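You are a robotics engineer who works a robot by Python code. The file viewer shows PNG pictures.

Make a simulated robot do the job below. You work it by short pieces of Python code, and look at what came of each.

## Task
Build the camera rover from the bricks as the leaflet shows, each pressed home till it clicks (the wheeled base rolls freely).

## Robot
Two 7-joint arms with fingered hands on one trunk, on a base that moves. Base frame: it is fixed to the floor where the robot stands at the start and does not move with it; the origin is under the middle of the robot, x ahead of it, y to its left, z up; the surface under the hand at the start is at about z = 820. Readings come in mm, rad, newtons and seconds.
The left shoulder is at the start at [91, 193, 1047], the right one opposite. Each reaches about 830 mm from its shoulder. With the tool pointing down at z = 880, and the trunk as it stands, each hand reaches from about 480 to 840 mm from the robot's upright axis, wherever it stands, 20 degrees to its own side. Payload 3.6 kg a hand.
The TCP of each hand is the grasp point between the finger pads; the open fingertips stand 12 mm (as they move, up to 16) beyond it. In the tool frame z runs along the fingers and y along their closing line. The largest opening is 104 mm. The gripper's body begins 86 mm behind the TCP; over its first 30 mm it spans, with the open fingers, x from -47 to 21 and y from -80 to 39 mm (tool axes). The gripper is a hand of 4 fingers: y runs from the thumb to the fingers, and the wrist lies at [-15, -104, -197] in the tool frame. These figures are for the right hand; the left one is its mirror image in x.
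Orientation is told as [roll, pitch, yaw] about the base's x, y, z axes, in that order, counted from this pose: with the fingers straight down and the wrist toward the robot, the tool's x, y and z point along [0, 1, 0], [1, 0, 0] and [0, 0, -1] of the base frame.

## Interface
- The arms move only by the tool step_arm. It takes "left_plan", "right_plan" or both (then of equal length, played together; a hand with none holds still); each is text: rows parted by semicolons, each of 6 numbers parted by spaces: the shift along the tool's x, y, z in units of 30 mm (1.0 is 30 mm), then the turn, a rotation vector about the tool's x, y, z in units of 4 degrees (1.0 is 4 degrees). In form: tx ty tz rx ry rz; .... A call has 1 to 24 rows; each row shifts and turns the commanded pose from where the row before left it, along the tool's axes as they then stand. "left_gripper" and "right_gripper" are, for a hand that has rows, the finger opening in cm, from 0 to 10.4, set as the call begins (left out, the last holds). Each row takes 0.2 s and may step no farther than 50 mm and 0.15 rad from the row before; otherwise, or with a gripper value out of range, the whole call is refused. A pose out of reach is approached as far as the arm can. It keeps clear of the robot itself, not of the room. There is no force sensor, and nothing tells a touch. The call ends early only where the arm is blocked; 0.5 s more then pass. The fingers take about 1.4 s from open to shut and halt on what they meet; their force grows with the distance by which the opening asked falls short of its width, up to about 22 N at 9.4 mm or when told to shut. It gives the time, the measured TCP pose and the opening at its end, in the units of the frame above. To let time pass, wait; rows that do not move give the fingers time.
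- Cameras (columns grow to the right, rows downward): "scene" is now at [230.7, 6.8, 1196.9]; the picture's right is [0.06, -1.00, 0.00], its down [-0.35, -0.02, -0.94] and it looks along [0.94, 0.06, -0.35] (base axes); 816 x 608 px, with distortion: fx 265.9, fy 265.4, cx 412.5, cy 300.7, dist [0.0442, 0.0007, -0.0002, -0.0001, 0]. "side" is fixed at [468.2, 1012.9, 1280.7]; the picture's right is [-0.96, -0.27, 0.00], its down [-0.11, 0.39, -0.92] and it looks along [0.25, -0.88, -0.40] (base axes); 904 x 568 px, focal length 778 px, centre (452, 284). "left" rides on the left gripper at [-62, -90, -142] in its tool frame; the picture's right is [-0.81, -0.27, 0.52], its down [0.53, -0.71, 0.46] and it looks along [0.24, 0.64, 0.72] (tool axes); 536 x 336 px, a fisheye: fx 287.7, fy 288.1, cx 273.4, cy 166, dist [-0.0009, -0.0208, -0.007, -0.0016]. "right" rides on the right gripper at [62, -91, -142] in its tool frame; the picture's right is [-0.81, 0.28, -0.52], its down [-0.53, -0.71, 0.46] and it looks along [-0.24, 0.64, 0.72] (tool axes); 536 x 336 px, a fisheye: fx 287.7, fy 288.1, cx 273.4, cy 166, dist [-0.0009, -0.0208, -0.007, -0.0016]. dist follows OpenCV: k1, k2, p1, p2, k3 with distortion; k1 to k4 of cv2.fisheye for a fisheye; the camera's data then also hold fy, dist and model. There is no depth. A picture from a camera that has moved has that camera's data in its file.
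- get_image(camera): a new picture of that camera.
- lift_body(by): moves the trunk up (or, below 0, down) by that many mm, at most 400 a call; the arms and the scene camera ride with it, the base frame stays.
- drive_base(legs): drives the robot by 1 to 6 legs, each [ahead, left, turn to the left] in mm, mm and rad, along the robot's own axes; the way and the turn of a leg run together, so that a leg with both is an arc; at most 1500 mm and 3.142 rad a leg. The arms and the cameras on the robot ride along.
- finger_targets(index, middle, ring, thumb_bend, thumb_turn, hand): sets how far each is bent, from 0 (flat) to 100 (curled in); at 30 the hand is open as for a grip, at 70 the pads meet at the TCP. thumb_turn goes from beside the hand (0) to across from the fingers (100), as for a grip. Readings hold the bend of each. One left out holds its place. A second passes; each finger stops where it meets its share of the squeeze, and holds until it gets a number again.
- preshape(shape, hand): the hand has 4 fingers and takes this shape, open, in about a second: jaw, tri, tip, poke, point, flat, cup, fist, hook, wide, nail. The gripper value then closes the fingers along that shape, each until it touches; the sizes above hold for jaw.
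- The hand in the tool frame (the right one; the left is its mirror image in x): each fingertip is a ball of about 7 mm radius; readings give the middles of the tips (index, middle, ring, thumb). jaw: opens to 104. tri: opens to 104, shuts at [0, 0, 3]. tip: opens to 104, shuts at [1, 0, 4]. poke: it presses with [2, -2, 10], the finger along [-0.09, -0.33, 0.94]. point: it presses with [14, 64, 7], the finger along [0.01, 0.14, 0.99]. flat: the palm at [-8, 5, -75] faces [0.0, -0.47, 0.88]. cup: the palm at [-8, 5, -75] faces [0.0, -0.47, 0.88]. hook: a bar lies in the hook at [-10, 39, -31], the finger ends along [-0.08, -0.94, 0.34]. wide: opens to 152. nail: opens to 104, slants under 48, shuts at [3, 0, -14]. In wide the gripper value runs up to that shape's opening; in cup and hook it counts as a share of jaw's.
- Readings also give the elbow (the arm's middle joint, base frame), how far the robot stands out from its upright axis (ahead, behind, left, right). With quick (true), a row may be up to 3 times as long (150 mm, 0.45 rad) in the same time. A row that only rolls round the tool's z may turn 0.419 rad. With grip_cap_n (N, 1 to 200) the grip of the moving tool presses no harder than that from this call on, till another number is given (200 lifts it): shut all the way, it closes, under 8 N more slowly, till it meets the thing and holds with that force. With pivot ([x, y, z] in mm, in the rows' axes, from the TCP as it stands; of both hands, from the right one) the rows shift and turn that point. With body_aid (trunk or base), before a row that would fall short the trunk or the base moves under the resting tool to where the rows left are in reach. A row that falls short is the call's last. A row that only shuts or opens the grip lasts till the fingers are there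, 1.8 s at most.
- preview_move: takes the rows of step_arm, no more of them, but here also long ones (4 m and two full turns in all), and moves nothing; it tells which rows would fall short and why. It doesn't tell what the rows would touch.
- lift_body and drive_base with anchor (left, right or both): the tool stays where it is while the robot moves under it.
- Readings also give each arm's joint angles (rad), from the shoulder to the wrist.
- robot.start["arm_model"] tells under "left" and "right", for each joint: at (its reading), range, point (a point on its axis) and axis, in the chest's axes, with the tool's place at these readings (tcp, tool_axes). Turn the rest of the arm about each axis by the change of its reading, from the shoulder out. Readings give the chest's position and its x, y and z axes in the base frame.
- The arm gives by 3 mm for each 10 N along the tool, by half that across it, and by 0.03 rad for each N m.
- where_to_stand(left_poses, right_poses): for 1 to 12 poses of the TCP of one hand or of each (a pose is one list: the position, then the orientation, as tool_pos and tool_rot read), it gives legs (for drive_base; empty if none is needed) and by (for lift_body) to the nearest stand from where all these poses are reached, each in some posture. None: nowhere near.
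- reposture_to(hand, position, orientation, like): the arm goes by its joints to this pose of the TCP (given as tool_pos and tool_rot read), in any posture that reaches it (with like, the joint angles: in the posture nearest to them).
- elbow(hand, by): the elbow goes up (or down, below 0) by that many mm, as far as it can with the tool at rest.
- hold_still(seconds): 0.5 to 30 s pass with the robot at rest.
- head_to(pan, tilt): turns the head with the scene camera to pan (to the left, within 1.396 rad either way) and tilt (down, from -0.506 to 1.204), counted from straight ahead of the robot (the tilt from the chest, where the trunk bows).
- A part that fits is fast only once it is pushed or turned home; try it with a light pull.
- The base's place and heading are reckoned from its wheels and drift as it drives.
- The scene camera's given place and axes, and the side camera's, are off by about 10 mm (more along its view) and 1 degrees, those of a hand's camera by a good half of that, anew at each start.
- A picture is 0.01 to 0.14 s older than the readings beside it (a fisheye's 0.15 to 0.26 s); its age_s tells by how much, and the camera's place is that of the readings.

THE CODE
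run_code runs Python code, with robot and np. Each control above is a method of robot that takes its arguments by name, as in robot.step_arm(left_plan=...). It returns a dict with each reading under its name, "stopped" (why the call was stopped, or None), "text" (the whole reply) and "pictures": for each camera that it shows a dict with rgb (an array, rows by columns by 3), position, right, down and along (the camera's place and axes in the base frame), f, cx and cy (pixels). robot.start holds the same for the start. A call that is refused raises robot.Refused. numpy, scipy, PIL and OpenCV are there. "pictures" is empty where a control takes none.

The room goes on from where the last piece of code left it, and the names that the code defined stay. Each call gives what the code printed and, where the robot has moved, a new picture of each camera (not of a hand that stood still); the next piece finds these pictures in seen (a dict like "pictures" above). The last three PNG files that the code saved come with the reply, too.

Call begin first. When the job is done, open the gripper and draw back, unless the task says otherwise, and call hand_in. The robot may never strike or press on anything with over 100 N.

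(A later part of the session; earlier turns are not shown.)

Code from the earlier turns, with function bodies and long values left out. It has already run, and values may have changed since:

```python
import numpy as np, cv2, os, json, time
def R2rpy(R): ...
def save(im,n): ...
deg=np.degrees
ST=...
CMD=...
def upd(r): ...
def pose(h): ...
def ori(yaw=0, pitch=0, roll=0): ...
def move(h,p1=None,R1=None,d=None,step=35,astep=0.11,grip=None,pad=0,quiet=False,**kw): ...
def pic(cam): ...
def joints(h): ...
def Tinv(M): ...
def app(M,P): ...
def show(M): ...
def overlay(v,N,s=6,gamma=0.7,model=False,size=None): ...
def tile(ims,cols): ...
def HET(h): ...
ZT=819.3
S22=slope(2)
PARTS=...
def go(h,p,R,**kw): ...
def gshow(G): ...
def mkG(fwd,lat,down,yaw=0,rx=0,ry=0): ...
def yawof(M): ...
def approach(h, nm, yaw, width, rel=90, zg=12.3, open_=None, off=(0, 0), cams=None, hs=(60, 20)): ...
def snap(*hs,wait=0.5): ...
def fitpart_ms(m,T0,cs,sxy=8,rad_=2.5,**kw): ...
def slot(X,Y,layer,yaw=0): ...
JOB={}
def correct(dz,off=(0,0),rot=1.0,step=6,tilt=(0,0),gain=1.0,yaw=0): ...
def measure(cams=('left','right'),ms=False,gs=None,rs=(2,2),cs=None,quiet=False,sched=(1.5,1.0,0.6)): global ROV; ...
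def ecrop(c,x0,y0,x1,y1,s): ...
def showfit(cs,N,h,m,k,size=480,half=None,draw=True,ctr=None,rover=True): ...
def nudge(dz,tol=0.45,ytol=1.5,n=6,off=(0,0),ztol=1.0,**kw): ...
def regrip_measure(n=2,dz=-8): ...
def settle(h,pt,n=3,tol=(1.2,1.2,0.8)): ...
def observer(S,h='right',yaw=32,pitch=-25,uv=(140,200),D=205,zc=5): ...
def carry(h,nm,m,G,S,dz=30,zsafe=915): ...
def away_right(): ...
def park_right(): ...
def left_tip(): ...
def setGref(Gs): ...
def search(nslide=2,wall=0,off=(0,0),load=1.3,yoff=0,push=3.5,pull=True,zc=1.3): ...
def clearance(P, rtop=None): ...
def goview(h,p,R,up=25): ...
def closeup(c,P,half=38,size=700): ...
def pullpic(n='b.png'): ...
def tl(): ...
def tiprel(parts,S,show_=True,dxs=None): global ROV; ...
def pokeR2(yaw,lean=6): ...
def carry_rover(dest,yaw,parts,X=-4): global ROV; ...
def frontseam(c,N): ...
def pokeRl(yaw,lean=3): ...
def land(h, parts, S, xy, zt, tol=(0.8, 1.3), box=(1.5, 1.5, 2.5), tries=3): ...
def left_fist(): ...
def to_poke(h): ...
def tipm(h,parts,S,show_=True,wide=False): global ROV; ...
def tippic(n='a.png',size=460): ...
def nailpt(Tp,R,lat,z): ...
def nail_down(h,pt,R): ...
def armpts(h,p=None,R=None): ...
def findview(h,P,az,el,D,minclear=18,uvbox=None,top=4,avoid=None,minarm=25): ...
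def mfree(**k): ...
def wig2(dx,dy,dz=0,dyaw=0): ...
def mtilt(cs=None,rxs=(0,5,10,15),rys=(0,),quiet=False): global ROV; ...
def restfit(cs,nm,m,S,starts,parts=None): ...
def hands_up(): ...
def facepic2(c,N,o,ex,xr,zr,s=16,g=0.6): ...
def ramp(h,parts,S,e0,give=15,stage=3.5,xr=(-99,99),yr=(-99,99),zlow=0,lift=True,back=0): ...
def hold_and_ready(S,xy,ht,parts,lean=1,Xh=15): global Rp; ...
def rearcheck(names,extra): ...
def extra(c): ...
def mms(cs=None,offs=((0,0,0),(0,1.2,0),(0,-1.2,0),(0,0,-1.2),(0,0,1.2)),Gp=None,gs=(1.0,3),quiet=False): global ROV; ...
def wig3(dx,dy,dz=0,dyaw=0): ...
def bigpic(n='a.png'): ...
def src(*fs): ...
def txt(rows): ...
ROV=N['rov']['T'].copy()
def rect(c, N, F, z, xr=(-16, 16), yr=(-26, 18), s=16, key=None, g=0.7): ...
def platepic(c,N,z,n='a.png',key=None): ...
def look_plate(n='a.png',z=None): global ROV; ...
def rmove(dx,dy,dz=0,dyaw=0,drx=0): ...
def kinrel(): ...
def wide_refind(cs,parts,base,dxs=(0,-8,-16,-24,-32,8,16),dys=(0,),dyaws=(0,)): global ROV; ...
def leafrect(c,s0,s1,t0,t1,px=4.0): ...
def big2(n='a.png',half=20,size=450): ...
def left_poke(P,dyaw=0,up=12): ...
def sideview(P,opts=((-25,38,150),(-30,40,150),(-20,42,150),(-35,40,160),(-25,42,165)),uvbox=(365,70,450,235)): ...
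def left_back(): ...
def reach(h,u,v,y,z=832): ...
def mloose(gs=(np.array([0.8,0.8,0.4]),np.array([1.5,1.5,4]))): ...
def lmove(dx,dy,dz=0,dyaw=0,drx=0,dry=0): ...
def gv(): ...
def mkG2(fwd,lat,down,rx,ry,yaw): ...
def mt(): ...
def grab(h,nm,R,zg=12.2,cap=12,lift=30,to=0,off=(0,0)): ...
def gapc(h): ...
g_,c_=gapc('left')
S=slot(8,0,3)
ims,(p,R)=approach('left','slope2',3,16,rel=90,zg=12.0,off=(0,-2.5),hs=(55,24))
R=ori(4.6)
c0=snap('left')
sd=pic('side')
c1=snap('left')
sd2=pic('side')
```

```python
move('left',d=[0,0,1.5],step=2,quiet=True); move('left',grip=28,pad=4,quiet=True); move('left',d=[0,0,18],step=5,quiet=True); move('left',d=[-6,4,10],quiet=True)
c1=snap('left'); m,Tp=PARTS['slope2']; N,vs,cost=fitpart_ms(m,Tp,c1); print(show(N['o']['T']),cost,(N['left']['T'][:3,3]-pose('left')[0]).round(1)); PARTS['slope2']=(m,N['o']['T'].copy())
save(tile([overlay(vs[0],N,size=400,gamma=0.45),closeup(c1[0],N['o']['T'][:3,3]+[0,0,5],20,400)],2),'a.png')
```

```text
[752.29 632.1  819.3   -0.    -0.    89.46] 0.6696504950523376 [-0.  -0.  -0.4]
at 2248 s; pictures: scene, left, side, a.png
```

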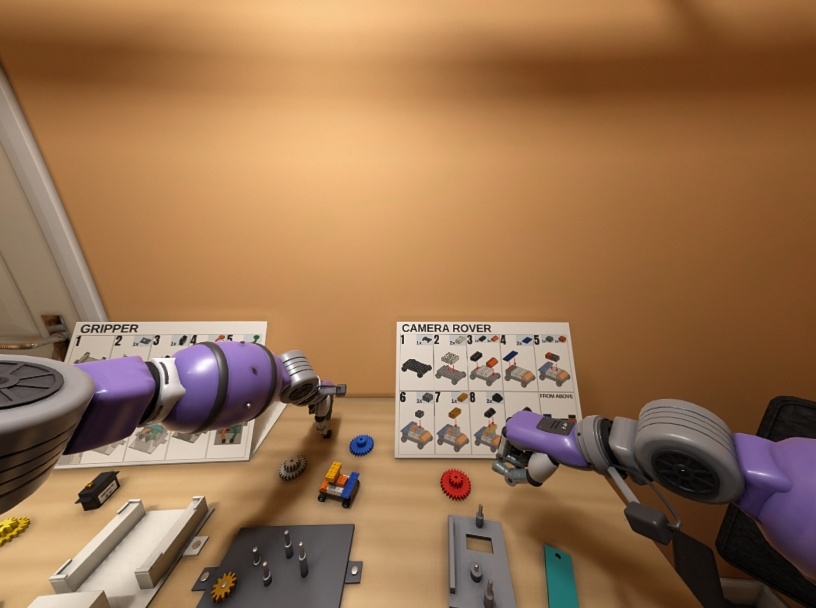

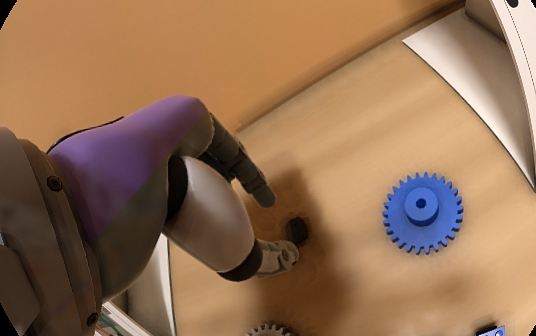

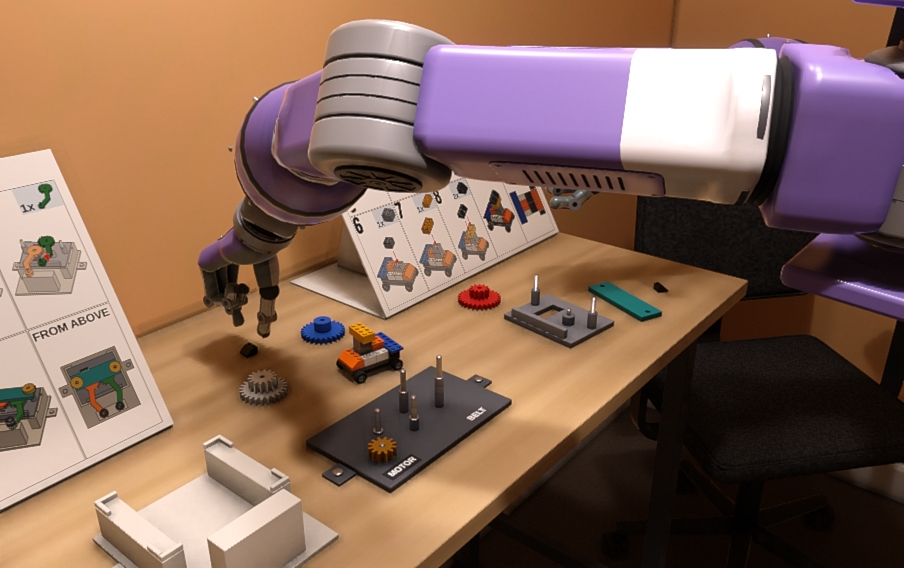

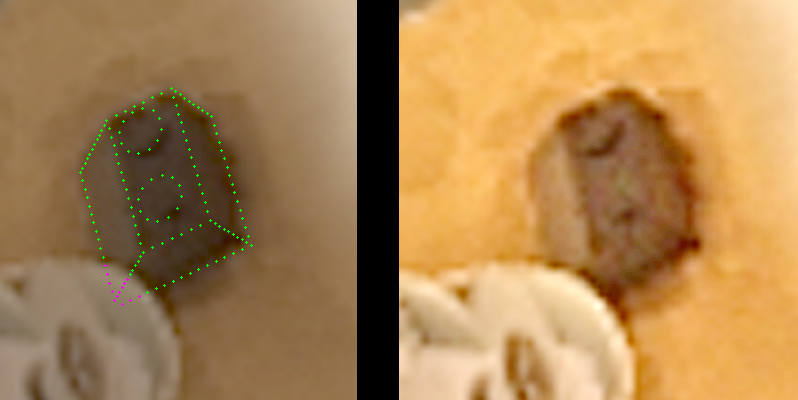

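```python
def touch_table(h,pt,R,zmin=8.0):
    e=pose(h)[0]-CMD[h][0]; e[2]=min(e[2],0)
    move(h,np.r_[(pt-e)[:2],CMD[h][0][2]],R,quiet=True); move(h,pt-e+[0,0,4],R,step=6,pad=1,quiet=True); settle(h,pt+[0,0,3],tol=(0.9,0.9,1.0))
    e0=(pose(h)[0]-CMD[h][0])[2]; log=[]; z0=CMD[h][0][2]
    for k in range(7):
        move(h,d=[0,0,-1.3],step=2,quiet=True); upd(robot.hold_still(seconds=0.5)); g=(pose(h)[0]-CMD[h][0])[2]-e0; z=pose(h)[0][2]-ZT; log.append((round(float(z),1),round(float(g),1)))
        if (g>1.8 and k>1) or z<zmin: break
    print(log,'xy err',(pose(h)[0]-pt)[:2].round(1),ST[h+'_fingertips'][0],ST[h+'_fingertips'][3]); return g
m,Tp=PARTS['slope2']; R=ori(yawof(Tp)-90); pt=Tp[:3,3]*[1,1,0]+[0,0,ZT+11.8]+R@[-2.3,0,0]
g=touch_table('left',pt,R); c0=snap('left',wait=0); save(ecrop(c0[0],225,175,325,275,4),'a.png')
```

```text
[(14.0, 0.3), (14.0, 1.6), (12.3, 1.2), (12.0, 2.2)] xy err [-0.2  1. ] [-1.6, 19.7, 3.0] [-0.3, -20.5, 3.3]
at 2256 s; pictures: scene, left, side, a.png
```

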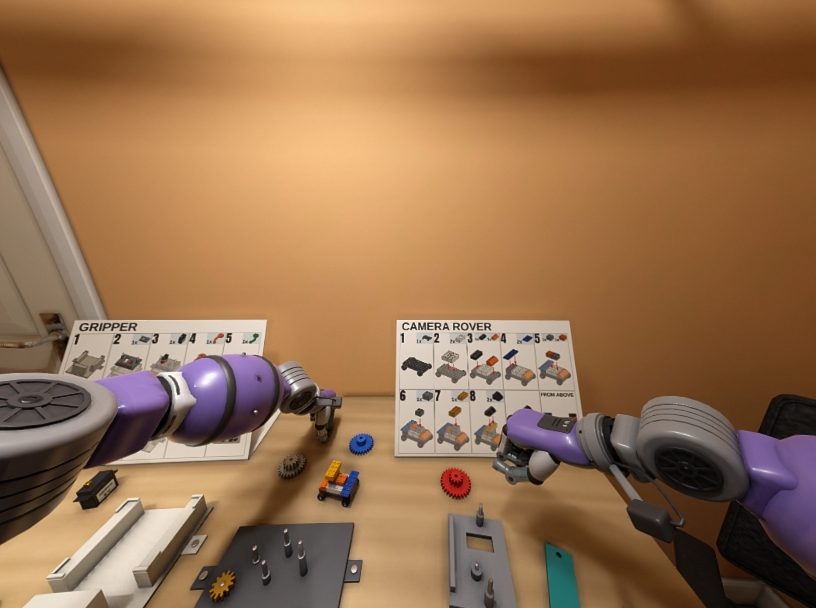

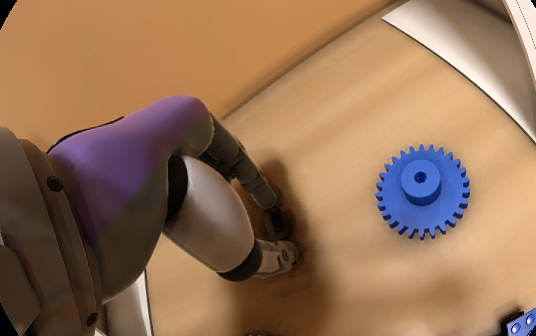

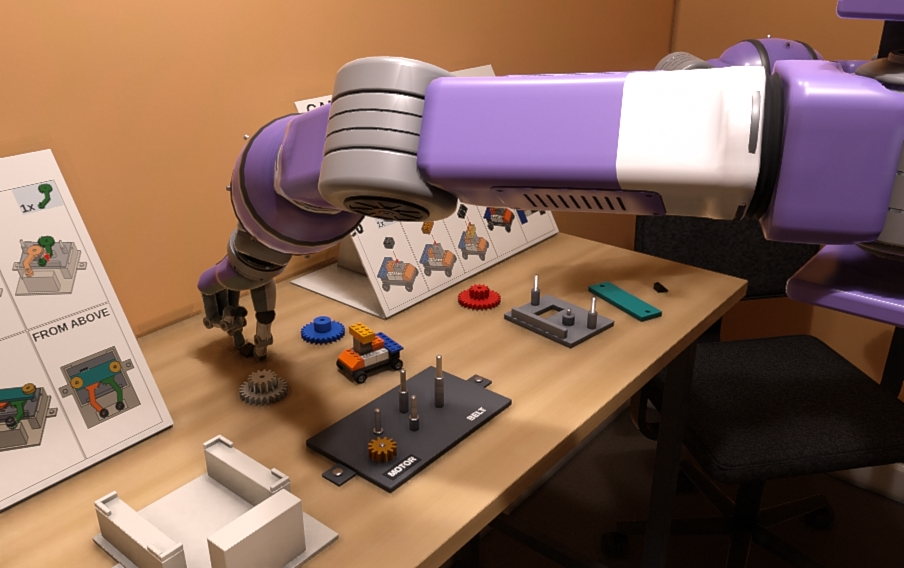

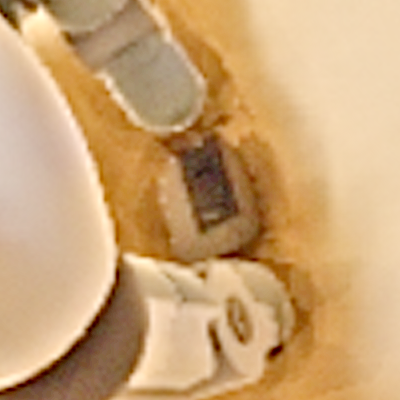

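```python
for k in range(2):
    move('left',d=[0,0,-1.3],step=2,quiet=True); upd(robot.hold_still(seconds=0.5)); print(round(pose('left')[0][2]-ZT,1),round(CMD['left'][0][2]-ZT,1),ST['left_fingertips'][0],ST['left_fingertips'][3])
```

```text
13.2 15.4 [0.8, 20.8, 4.0] [-0.3, -23.4, 2.7]
12.9 14.1 [0.8, 20.8, 4.0] [-0.2, -24.3, 2.8]
at 2258 s; pictures: scene, side
```

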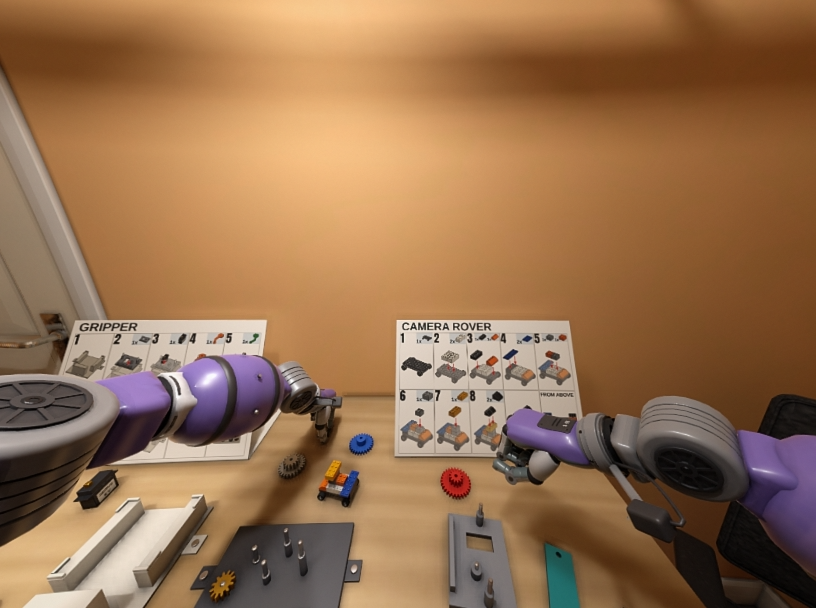

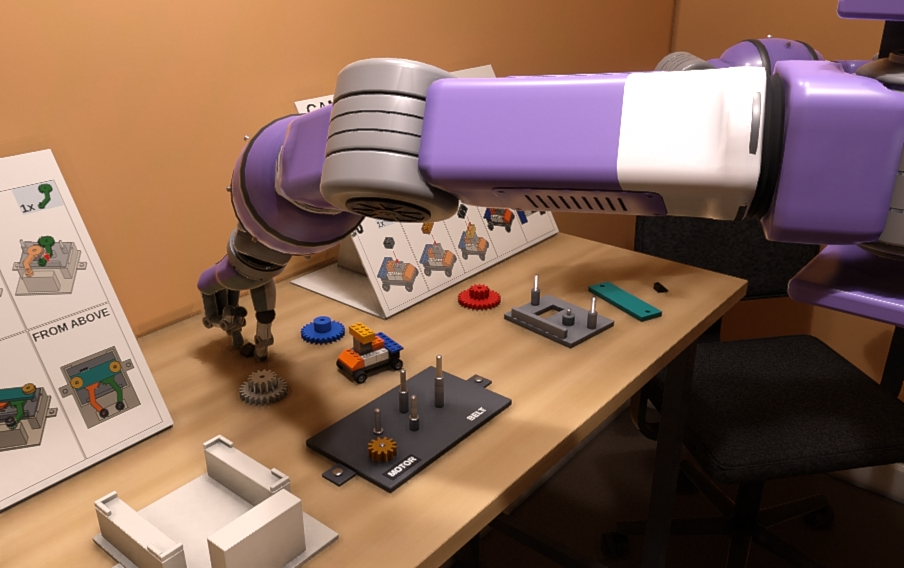

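```python
move('left',d=[0,0,4.0],step=2,quiet=True); upd(robot.hold_still(seconds=0.5)); print(round(pose('left')[0][2]-ZT,1),round(CMD['left'][0][2]-ZT,1),(pose('left')[0]-pt)[:2].round(1),ST['left_fingertips'][0],ST['left_fingertips'][3]); c0=snap('left',wait=0)
move('left',grip=0,pad=4,grip_cap_n=8,quiet=True); c1=snap('left'); print(round(pose('left')[0][2]-ZT,1),gapc('left'),ST['left_fingertips'][0],ST['left_fingertips'][3])
c2=c1
if gapc('left')[0]>23:
    move('left',d=[0,0,8],step=3,pad=1,quiet=True); c2=snap('left'); print(round(pose('left')[0][2]-ZT,1),gapc('left'),ST['left_fingertips'][0],ST['left_fingertips'][3])
save(tile([ecrop(c_[0],225,175,325,275,3) for c_ in(c0,c1,c2)]+[ecrop(pic('side'),225,310,285,370,5)],4),'a.png')
```

```text
13.4 18.1 [-0.1  2.4] [0.8, 20.8, 4.0] [-0.8, -20.6, 2.5]
13.0 (np.float64(26.2), np.float64(-2.0999999999999996)) [-1.6, 11.0, 4.2] [-0.8, -15.2, 2.1]
18.8 (np.float64(25.4), np.float64(-1.7000000000000002)) [-1.6, 11.0, 4.2] [-0.4, -14.4, 2.6]
at 2264 s; pictures: scene, left, side, a.png
```

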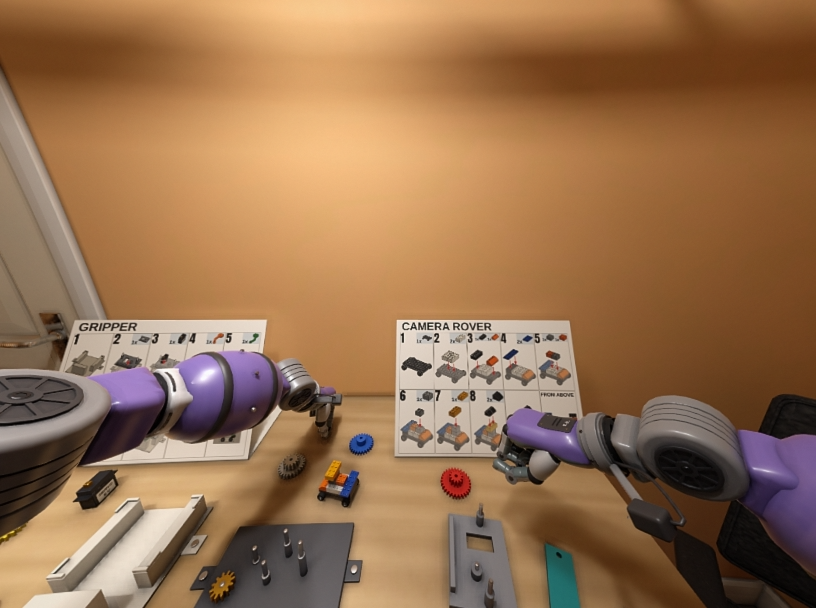

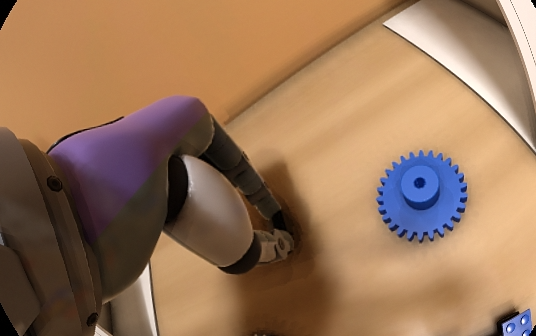

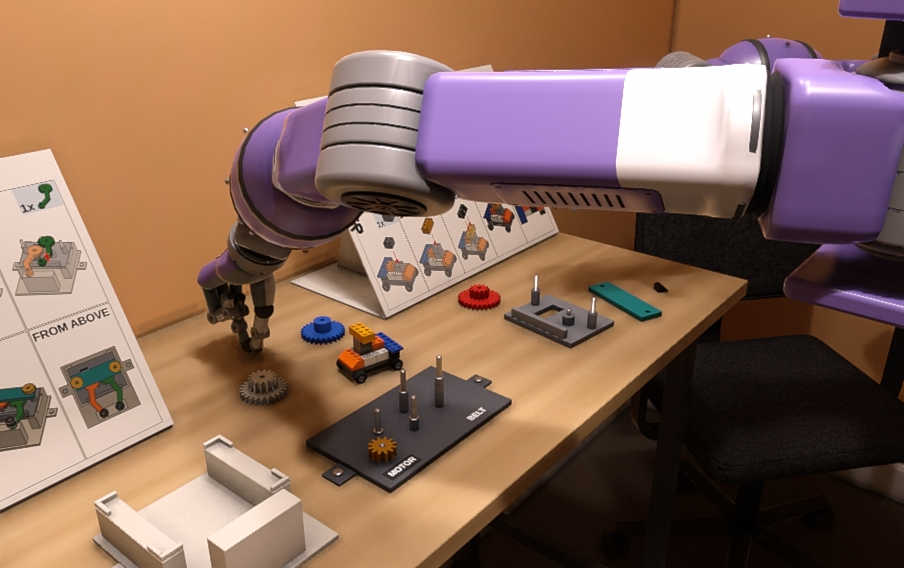

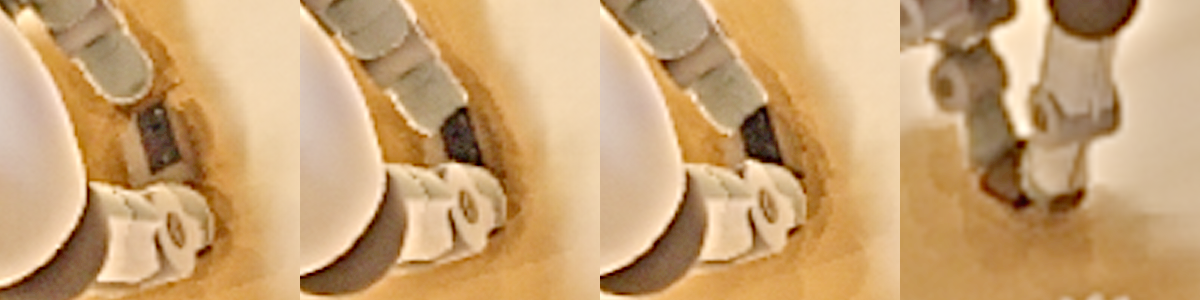

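```python
ims=[]
for k in range(3):
    move('left',d=[4 if k%2==0 else -4,0,0],step=10,quiet=True); upd(robot.hold_still(seconds=2)); c_=snap('left',wait=0); print(gapc('left'),ST['left_fingertips'][0],ST['left_fingertips'][3]); ims.append(ecrop(c_[0],240,190,310,260,5))
save(tile(ims,3),'a.png')
```

```text
(np.float64(26.1), np.float64(-1.25)) [0.0, 11.8, 4.1] [-0.8, -14.3, 1.9]
(np.float64(25.200000000000003), np.float64(-0.7999999999999998)) [0.0, 11.8, 4.1] [-0.2, -13.4, 2.0]
(np.float64(25.200000000000003), np.float64(-0.7999999999999998)) [0.0, 11.8, 4.1] [-0.2, -13.4, 2.0]
at 2271 s; pictures: scene, left, side, a.png
```

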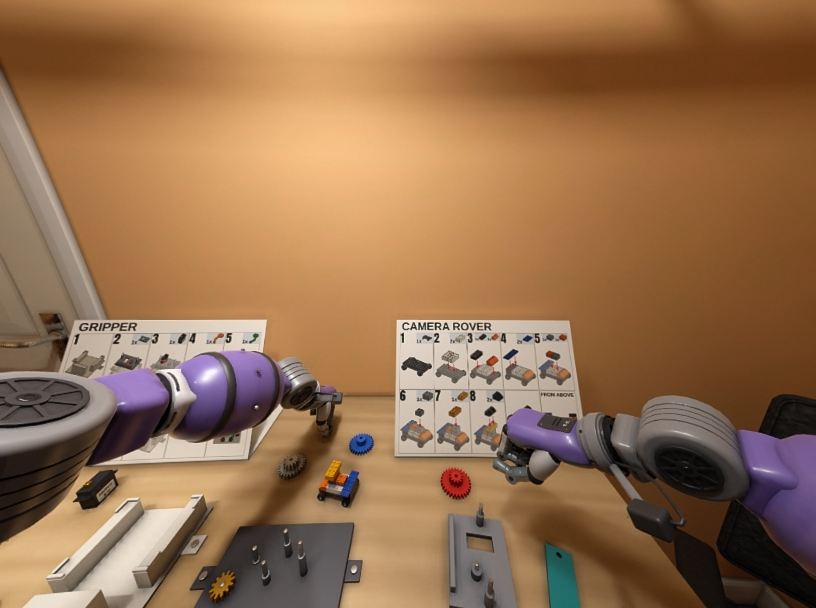

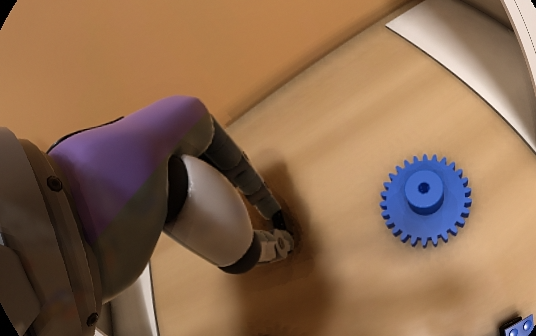

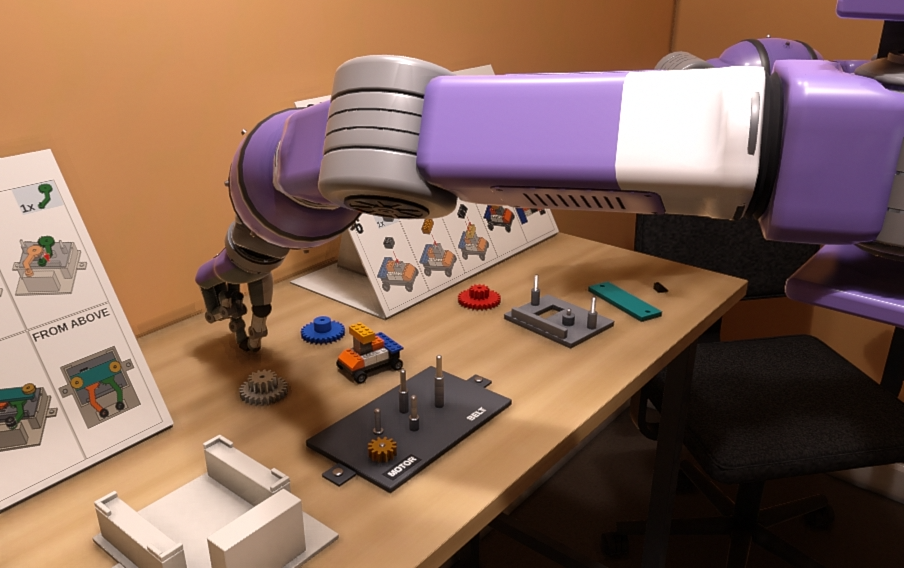

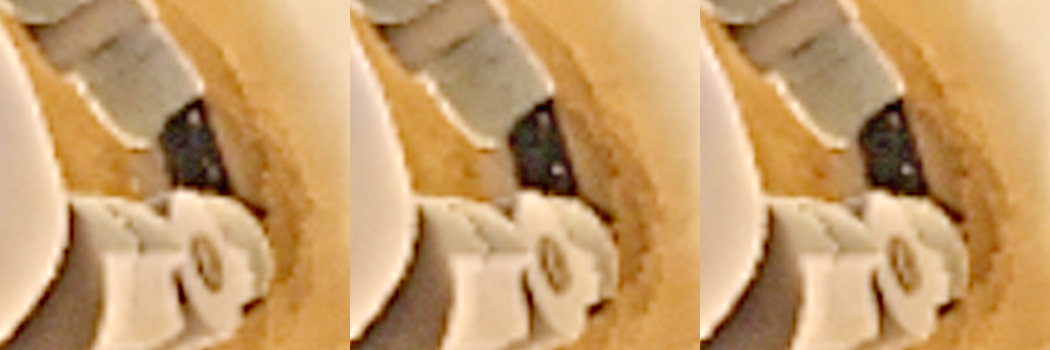

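```python
S=slot(8,-8,4); carry('left','slope2',S22,mkG(-0.5,0,13.3,90),S,dz=30,zsafe=925); print(gapc('left'))
observer(S,yaw=38); regrip_measure(2,-6); big2(half=22); print(ST['left_fingertips'])
```

```text
left [ 2.361  0.712 -2.166  1.81   1.054 -0.761  1.164] elbow [ 355.  807. 1226.]
(np.float64(25.200000000000003), np.float64(-0.7999999999999998))
observer [669. 504. 929.] leaf clear 34 zmin 918
rel [-8.13  4.86 26.47  2.74 -2.31 -1.25] G [ -0.82   0.54 -11.81   2.67  -1.88  88.71] rov [614.87 565.45  76.68] e [-7.1 -6.4 -5. ] cost [1.23, 0.96]
rel [-7.82  3.68 20.98 -1.57 -2.04 -2.3 ] G [ -0.82   0.52 -12.08  -1.72  -1.62  87.65] rov [615.49 565.13  76.6 ] e [-5.3 -6.7 -4.3] cost [1.28, 0.96]
Gref [ -0.82   0.53 -11.94   0.47  -1.74  88.18]
[[0.0, 11.8, 4.1], [8.0, -1.8, -58.6], [24.5, -3.9, -66.1], [0.2, -14.1, 3.3]]
at 2280 s; pictures: scene, right, left, side, a.png
```

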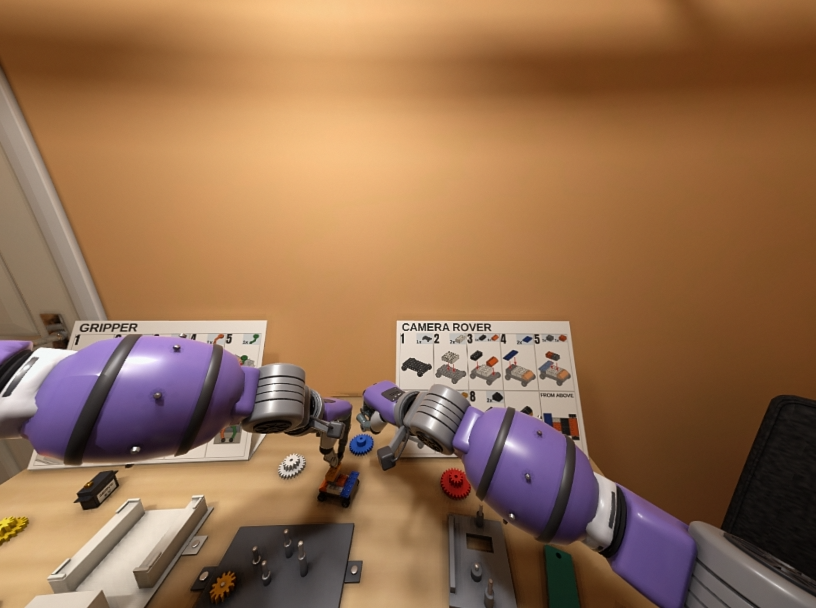

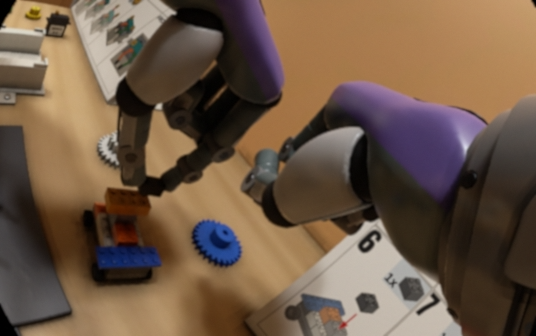

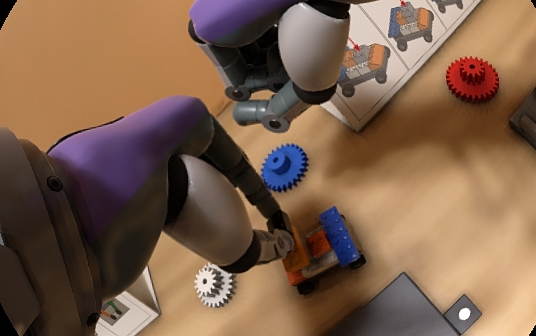

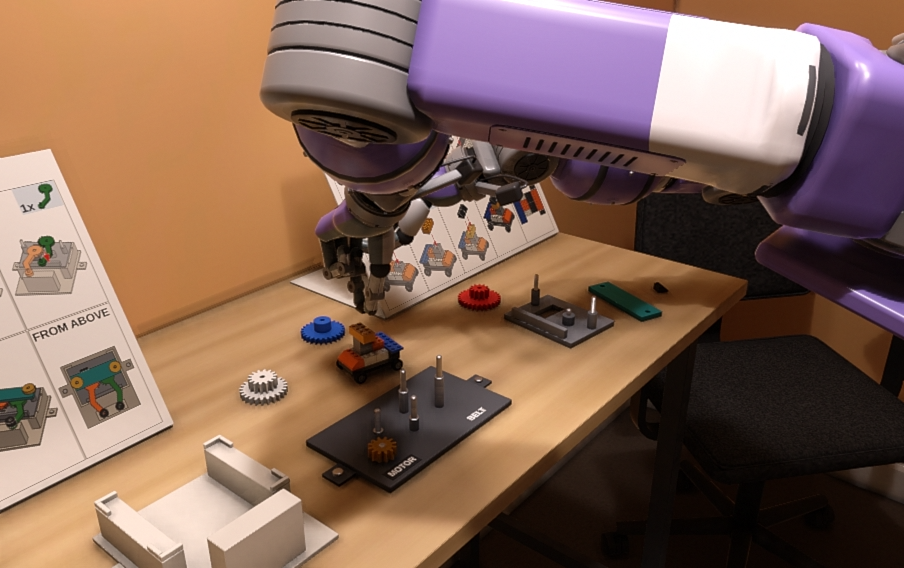

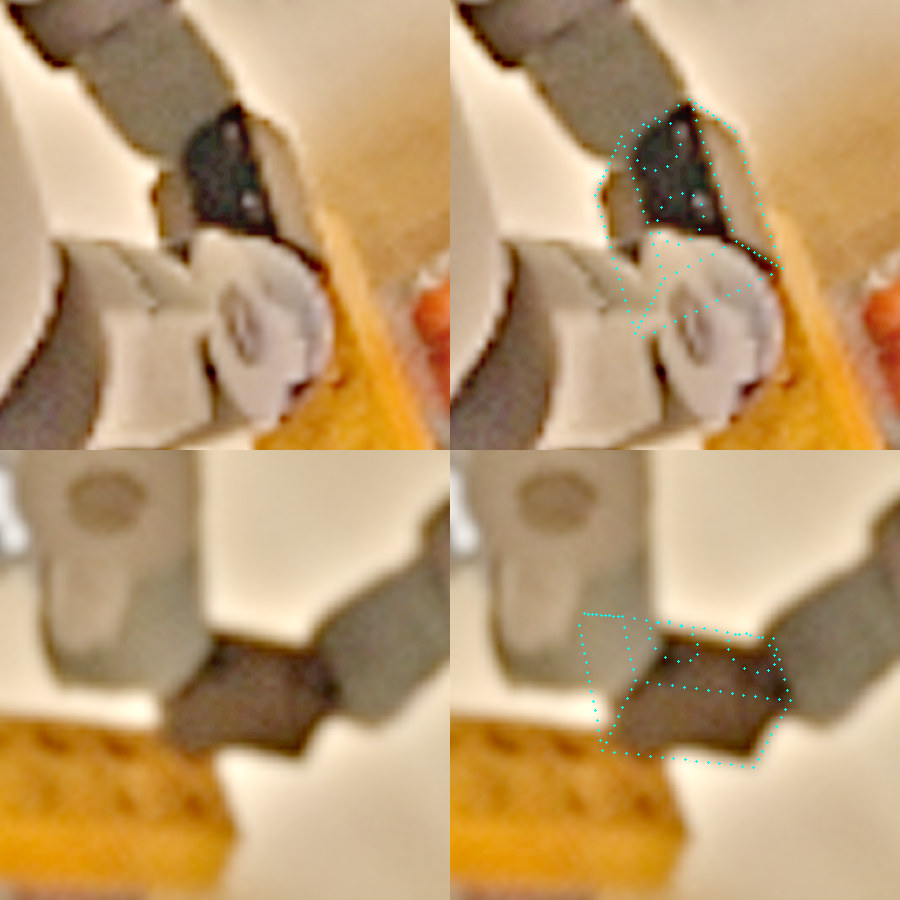

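```python
correct(10,rot=0.6); measure(gs=(1.0,2)); correct(5.5,rot=0.5); measure(gs=(1.0,2)); big2('c.png',half=22)
print([gshow(g) for g in JOB['Gs']])
```

```text
rel [ 1.08 -2.06  8.35  0.3  -1.1  -0.31] G [ -0.97   0.58 -12.18  -0.23  -1.98  88.47] rov [614.93 564.75  76.58] e [-3.5 -6.6 -5.8] cost [1.37, 0.99]
rel [ 0.38  0.04  4.79  1.86 -0.83 -0.13] G [ -0.69   1.03 -13.06   0.93  -2.23  88.68] rov [615.05 565.12  76.66] e [-3.6 -6.2 -5.7] cost [1.32, 1.0]
[array([ -0.82,   0.54, -11.81,   2.67,  -1.88,  88.71]), array([ -0.82,   0.52, -12.08,  -1.72,  -1.62,  87.65]), array([ -0.97,   0.58, -12.18,  -0.23,  -1.98,  88.47]), array([ -0.69,   1.03, -13.06,   0.93,  -2.23,  88.68])]
at 2282 s; pictures: scene, left, side, c.png
```

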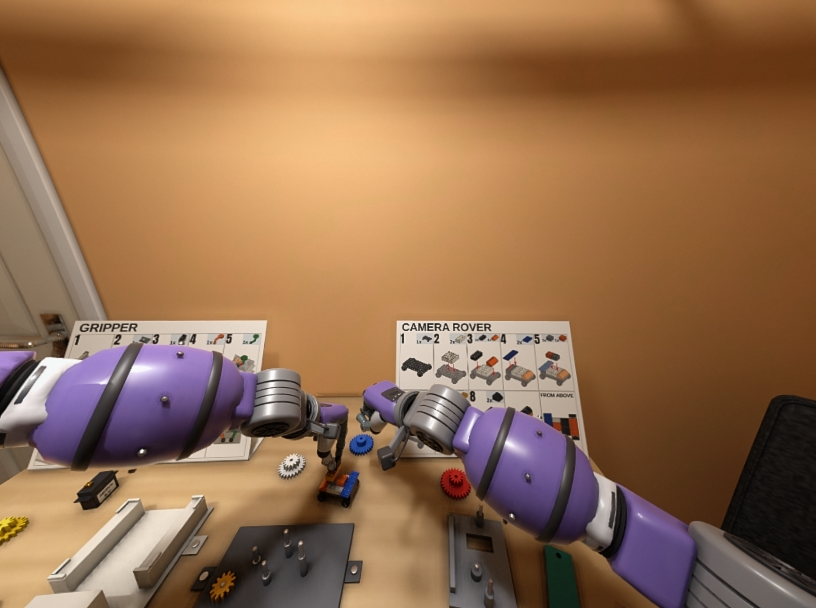

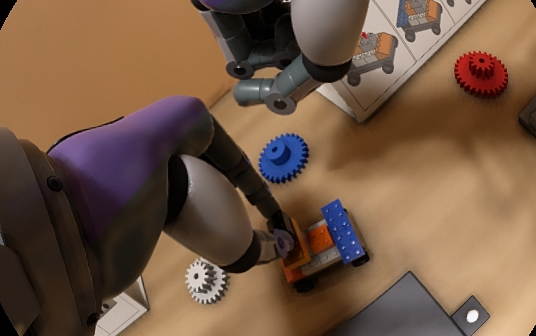

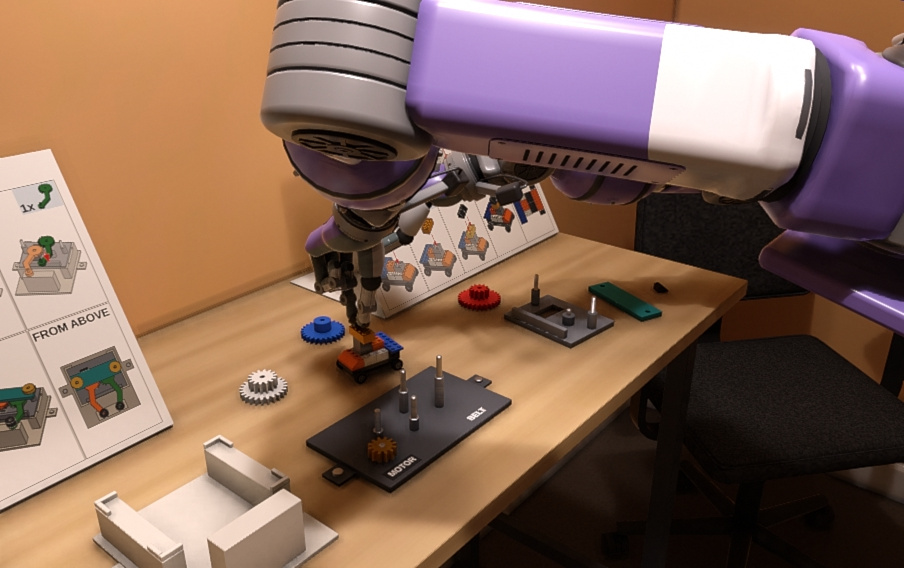

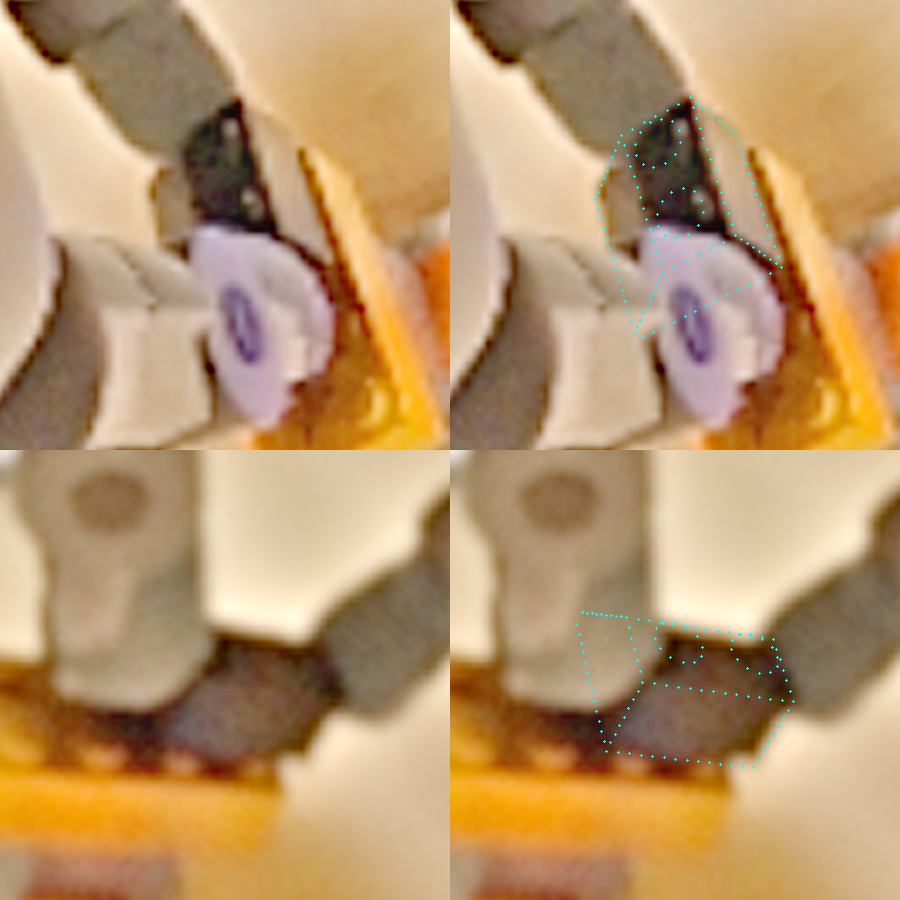

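```python
setGref(JOB['Gs'][-2:]+JOB['Gs'][-1:])
correct(3.6,rot=0.5,tilt=(2,0)); measure(); ok=nudge(3.3,tol=0.45,n=2); print(ok)
ok=search(wall=0,push=3.0); print('caught',ok); pullpic()
cs,N=JOB['pushed']; save(tile([showfit(cs,N,'left',S22,k,420,draw=d,half=22,rover=False) for k in range(2) for d in(False,True)],4),'a.png'); print(gapc('left'))
```

```text
Gref [ -0.78   0.88 -12.77   0.55  -2.14  88.61]
rel [-1.34 -0.63  3.73  1.4  -0.19 -0.82] G [ -0.39   0.37 -12.78   0.62  -2.15  87.47] rov [615.39 564.89  76.61] e [-3.2 -7.1 -5.8] cost [1.39, 0.98]
rel [-0.23 -0.6   3.28  1.41 -0.23 -1.46] G [ -0.36   0.61 -12.95   0.65  -2.2   86.83] rov [614.63 564.85  76.61] e [-3.5 -7.5 -6.1] cost [1.41, 0.98]
rel [ 0.43  0.7   3.33  1.43 -0.29  0.31] G [ -0.35   0.5  -12.98   0.62  -2.17  88.11] rov [615.02 564.86  76.63] e [-3.8 -6.7 -6. ] cost [1.41, 1.0]
False
   hover [ 0.44  0.55  3.33  1.43 -0.3   0.27]
   wig [-0.4 -0.6  0.  -0.1] -> xy [ 0.13 -0.67] z 3.34 yaw -0.97 rov [614.75 565.04  76.64] give -6.1
   wig [ 0.   0.  -3.3  0. ] -> xy [-0.92 -0.3 ] z 3.09 yaw 0.11 rov [615.8  566.62  76.45] give -3.8
   wig [1.1 0.9 0.  0. ] -> xy [-0.83 -0.21] z 3.0 yaw 2.4 rov [616.01 567.43  76.44] give -4.1
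   wig [ 1.   0.8  0.  -2.4] -> xy [-0.83  0.06] z 2.85 yaw 2.03 rov [615.01 567.81  75.88] give -4.2
   wig [0 0 0 0] -> xy [-0.71  0.03] z 2.67 yaw 1.88 rov [615.09 567.87  75.67] give -1.2
pull: rel [-2.    2.27  5.83  0.96 -0.19  0.07] slot raised by -1.2 rov [614.96 568.83 818.2    0.33   0.15  74.95]
caught False
(np.float64(25.2), np.float64(-0.9000000000000004))
at 2294 s; pictures: scene, side, b.png, a.png
```

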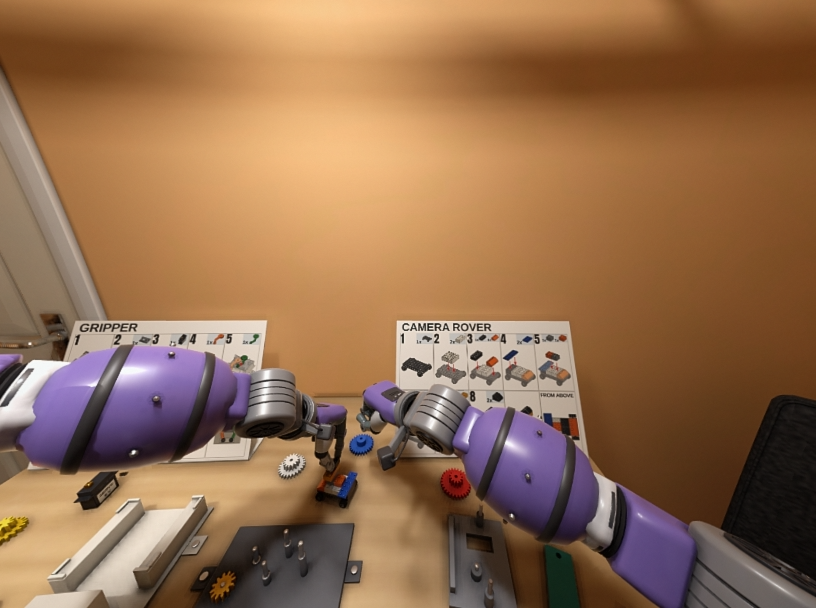

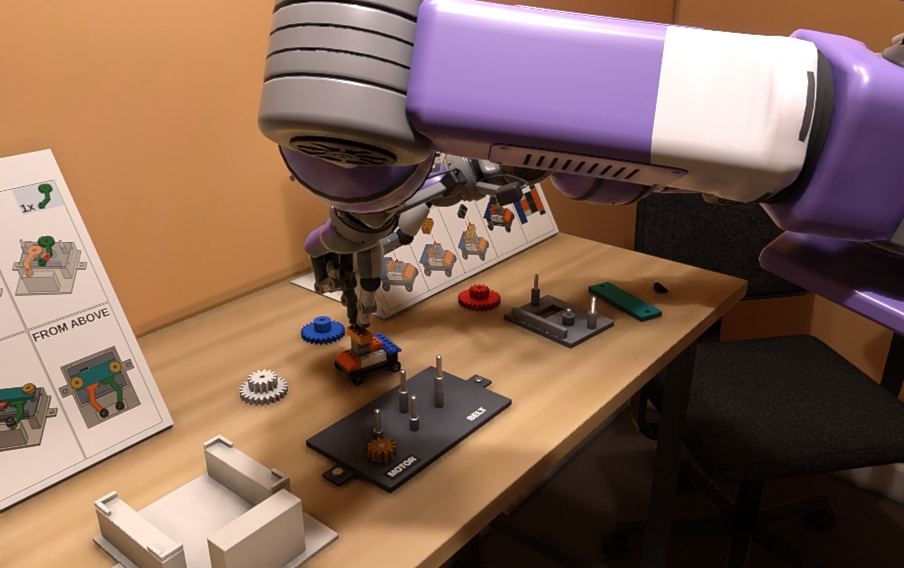

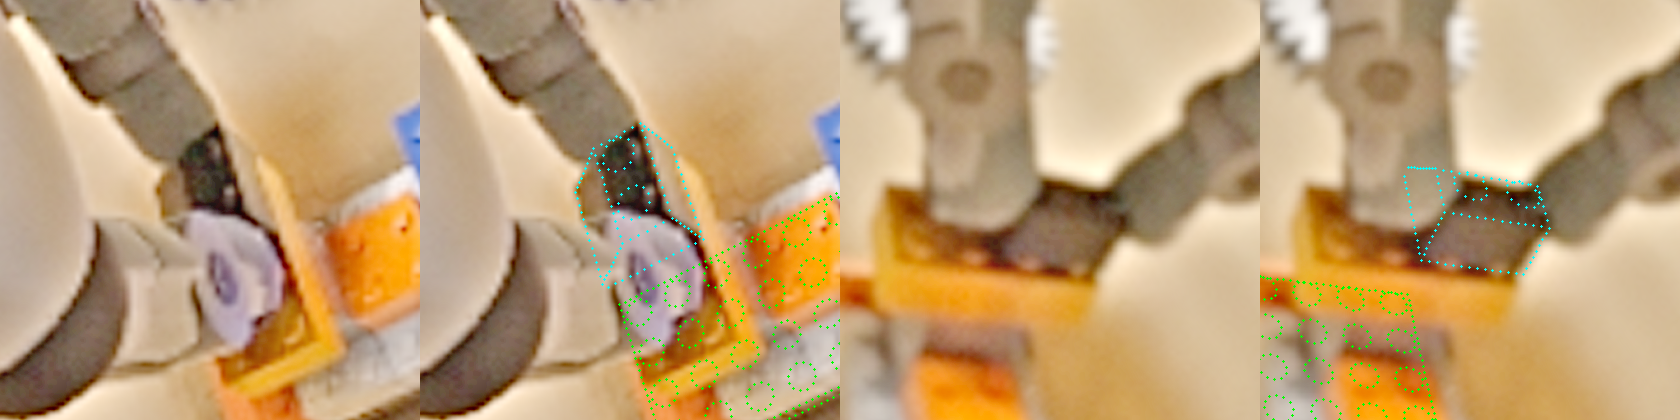

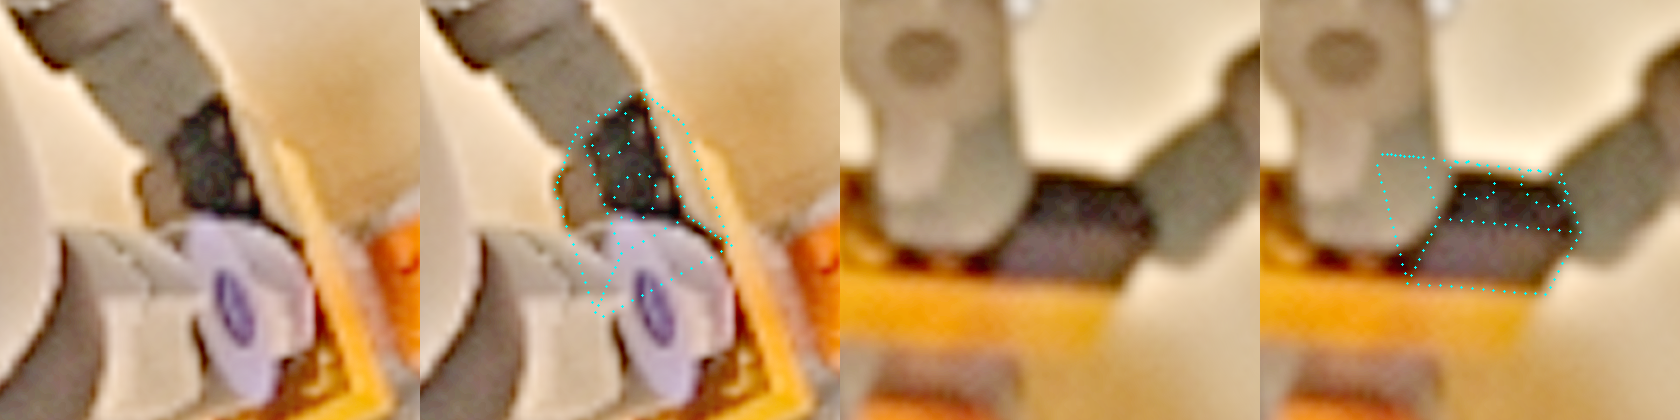

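```python
N=JOB['N']; print([app(Tinv(ROV@S),(N[h_]['T']@HET(h_))[:3,3])[0].round() for h_ in('left','right')])
P=app(ROV@S,[0,3,3])[0]; av=armpts('left'); cand=[]
for az,el_,D in[(77,20,170),(77,25,180),(65,20,180),(90,22,180),(100,25,180),(110,30,180),(77,15,200),(90,15,200),(120,35,180),(135,45,180)]:
    r=findview('right',P,az,el_,D,avoid=av,top=1); print(az,el_,D,r[0][2] if r else None)
    if r: cand.append(((az,el_,D),r[0]))
```

```text
[array([-62.,  91., 163.]), array([-139.,   80.,  144.])]
77 20 170 None
77 25 180 None
65 20 180 None
90 22 180 None
100 25 180 None
110 30 180 None
77 15 200 None
90 15 200 None
120 35 180 None
135 45 180 None
at 2294 s; pictures: none, as the robot has not moved
```

```python
cand=[]
for az,el_,D in[(77,20,230),(60,20,210),(50,20,200),(65,25,215),(77,28,220),(77,15,250),(90,25,240),(100,40,220),(40,20,210),(55,12,220)]:
    r=findview('right',P,az,el_,D,avoid=av,top=1,minarm=18,minclear=15,uvbox=(60,40,215,300)); print(az,el_,D,r[0][2] if r else None)
    if r: cand.append(((az,el_,D),r[0]))
```

```text
77 20 230 None
60 20 210 {'clear': 36, 'hand': 57, 'ypr': (54, -40, -28), 'uv': [73.0, 76.0], 'mg': 0.87, 'arm': 59, 'p': [701.0, 446.0, 933.0]}
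50 20 200 {'clear': 36, 'hand': 62, 'ypr': (38, -40, -22), 'uv': [69.0, 77.0], 'mg': 0.79, 'arm': 46, 'p': [683.0, 436.0, 921.0]}
65 25 215 {'clear': 42, 'hand': 45, 'ypr': (70, -34, -46), 'uv': [64.0, 50.0], 'mg': 0.88, 'arm': 91, 'p': [714.0, 455.0, 972.0]}
77 28 220 None
77 15 250 None
90 25 240 None
100 40 220 None
40 20 210 {'clear': 40, 'hand': 51, 'ypr': (30, -40, -22), 'uv': [75.0, 84.0], 'mg': 0.65, 'arm': 54, 'p': [651.0, 427.0, 924.0]}
55 12 220 {'clear': 29, 'hand': 49, 'ypr': (62, -40, -40), 'uv': [112.0, 61.0], 'mg': 0.8, 'arm': 36, 'p': [677.0, 441.0, 928.0]}
at 2294 s; pictures: none, as the robot has not moved
```

```python
p,R_,info=dict(cand)[(60,20,210)]; go('right',CMD['right'][0]+[-5,-25,10],CMD['right'][1],quiet=True); goview('right',p,R_); joints('right')
measure(gs=(1.2,2),sched=(2,1.5,1.0,0.6)); big2(half=22); save(tile([overlay(v,JOB['N'],size=520,gamma=0.6) for v in JOB['vs']],2),'b.png')
```

```text
right [ 1.286  0.447 -1.023  1.611 -0.005 -0.468  0.531] elbow [328. 122. 979.]
rel [-2.    2.29  6.1  -0.1  -0.6  -0.43] G [ -1.14   0.56 -12.61  -0.77  -2.74  88.06] rov [614.85 569.47  74.87] e [-4.5 -6.5 -5.4] cost [1.35, 1.12]
at 2298 s; pictures: scene, right, side, a.png, b.png
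```

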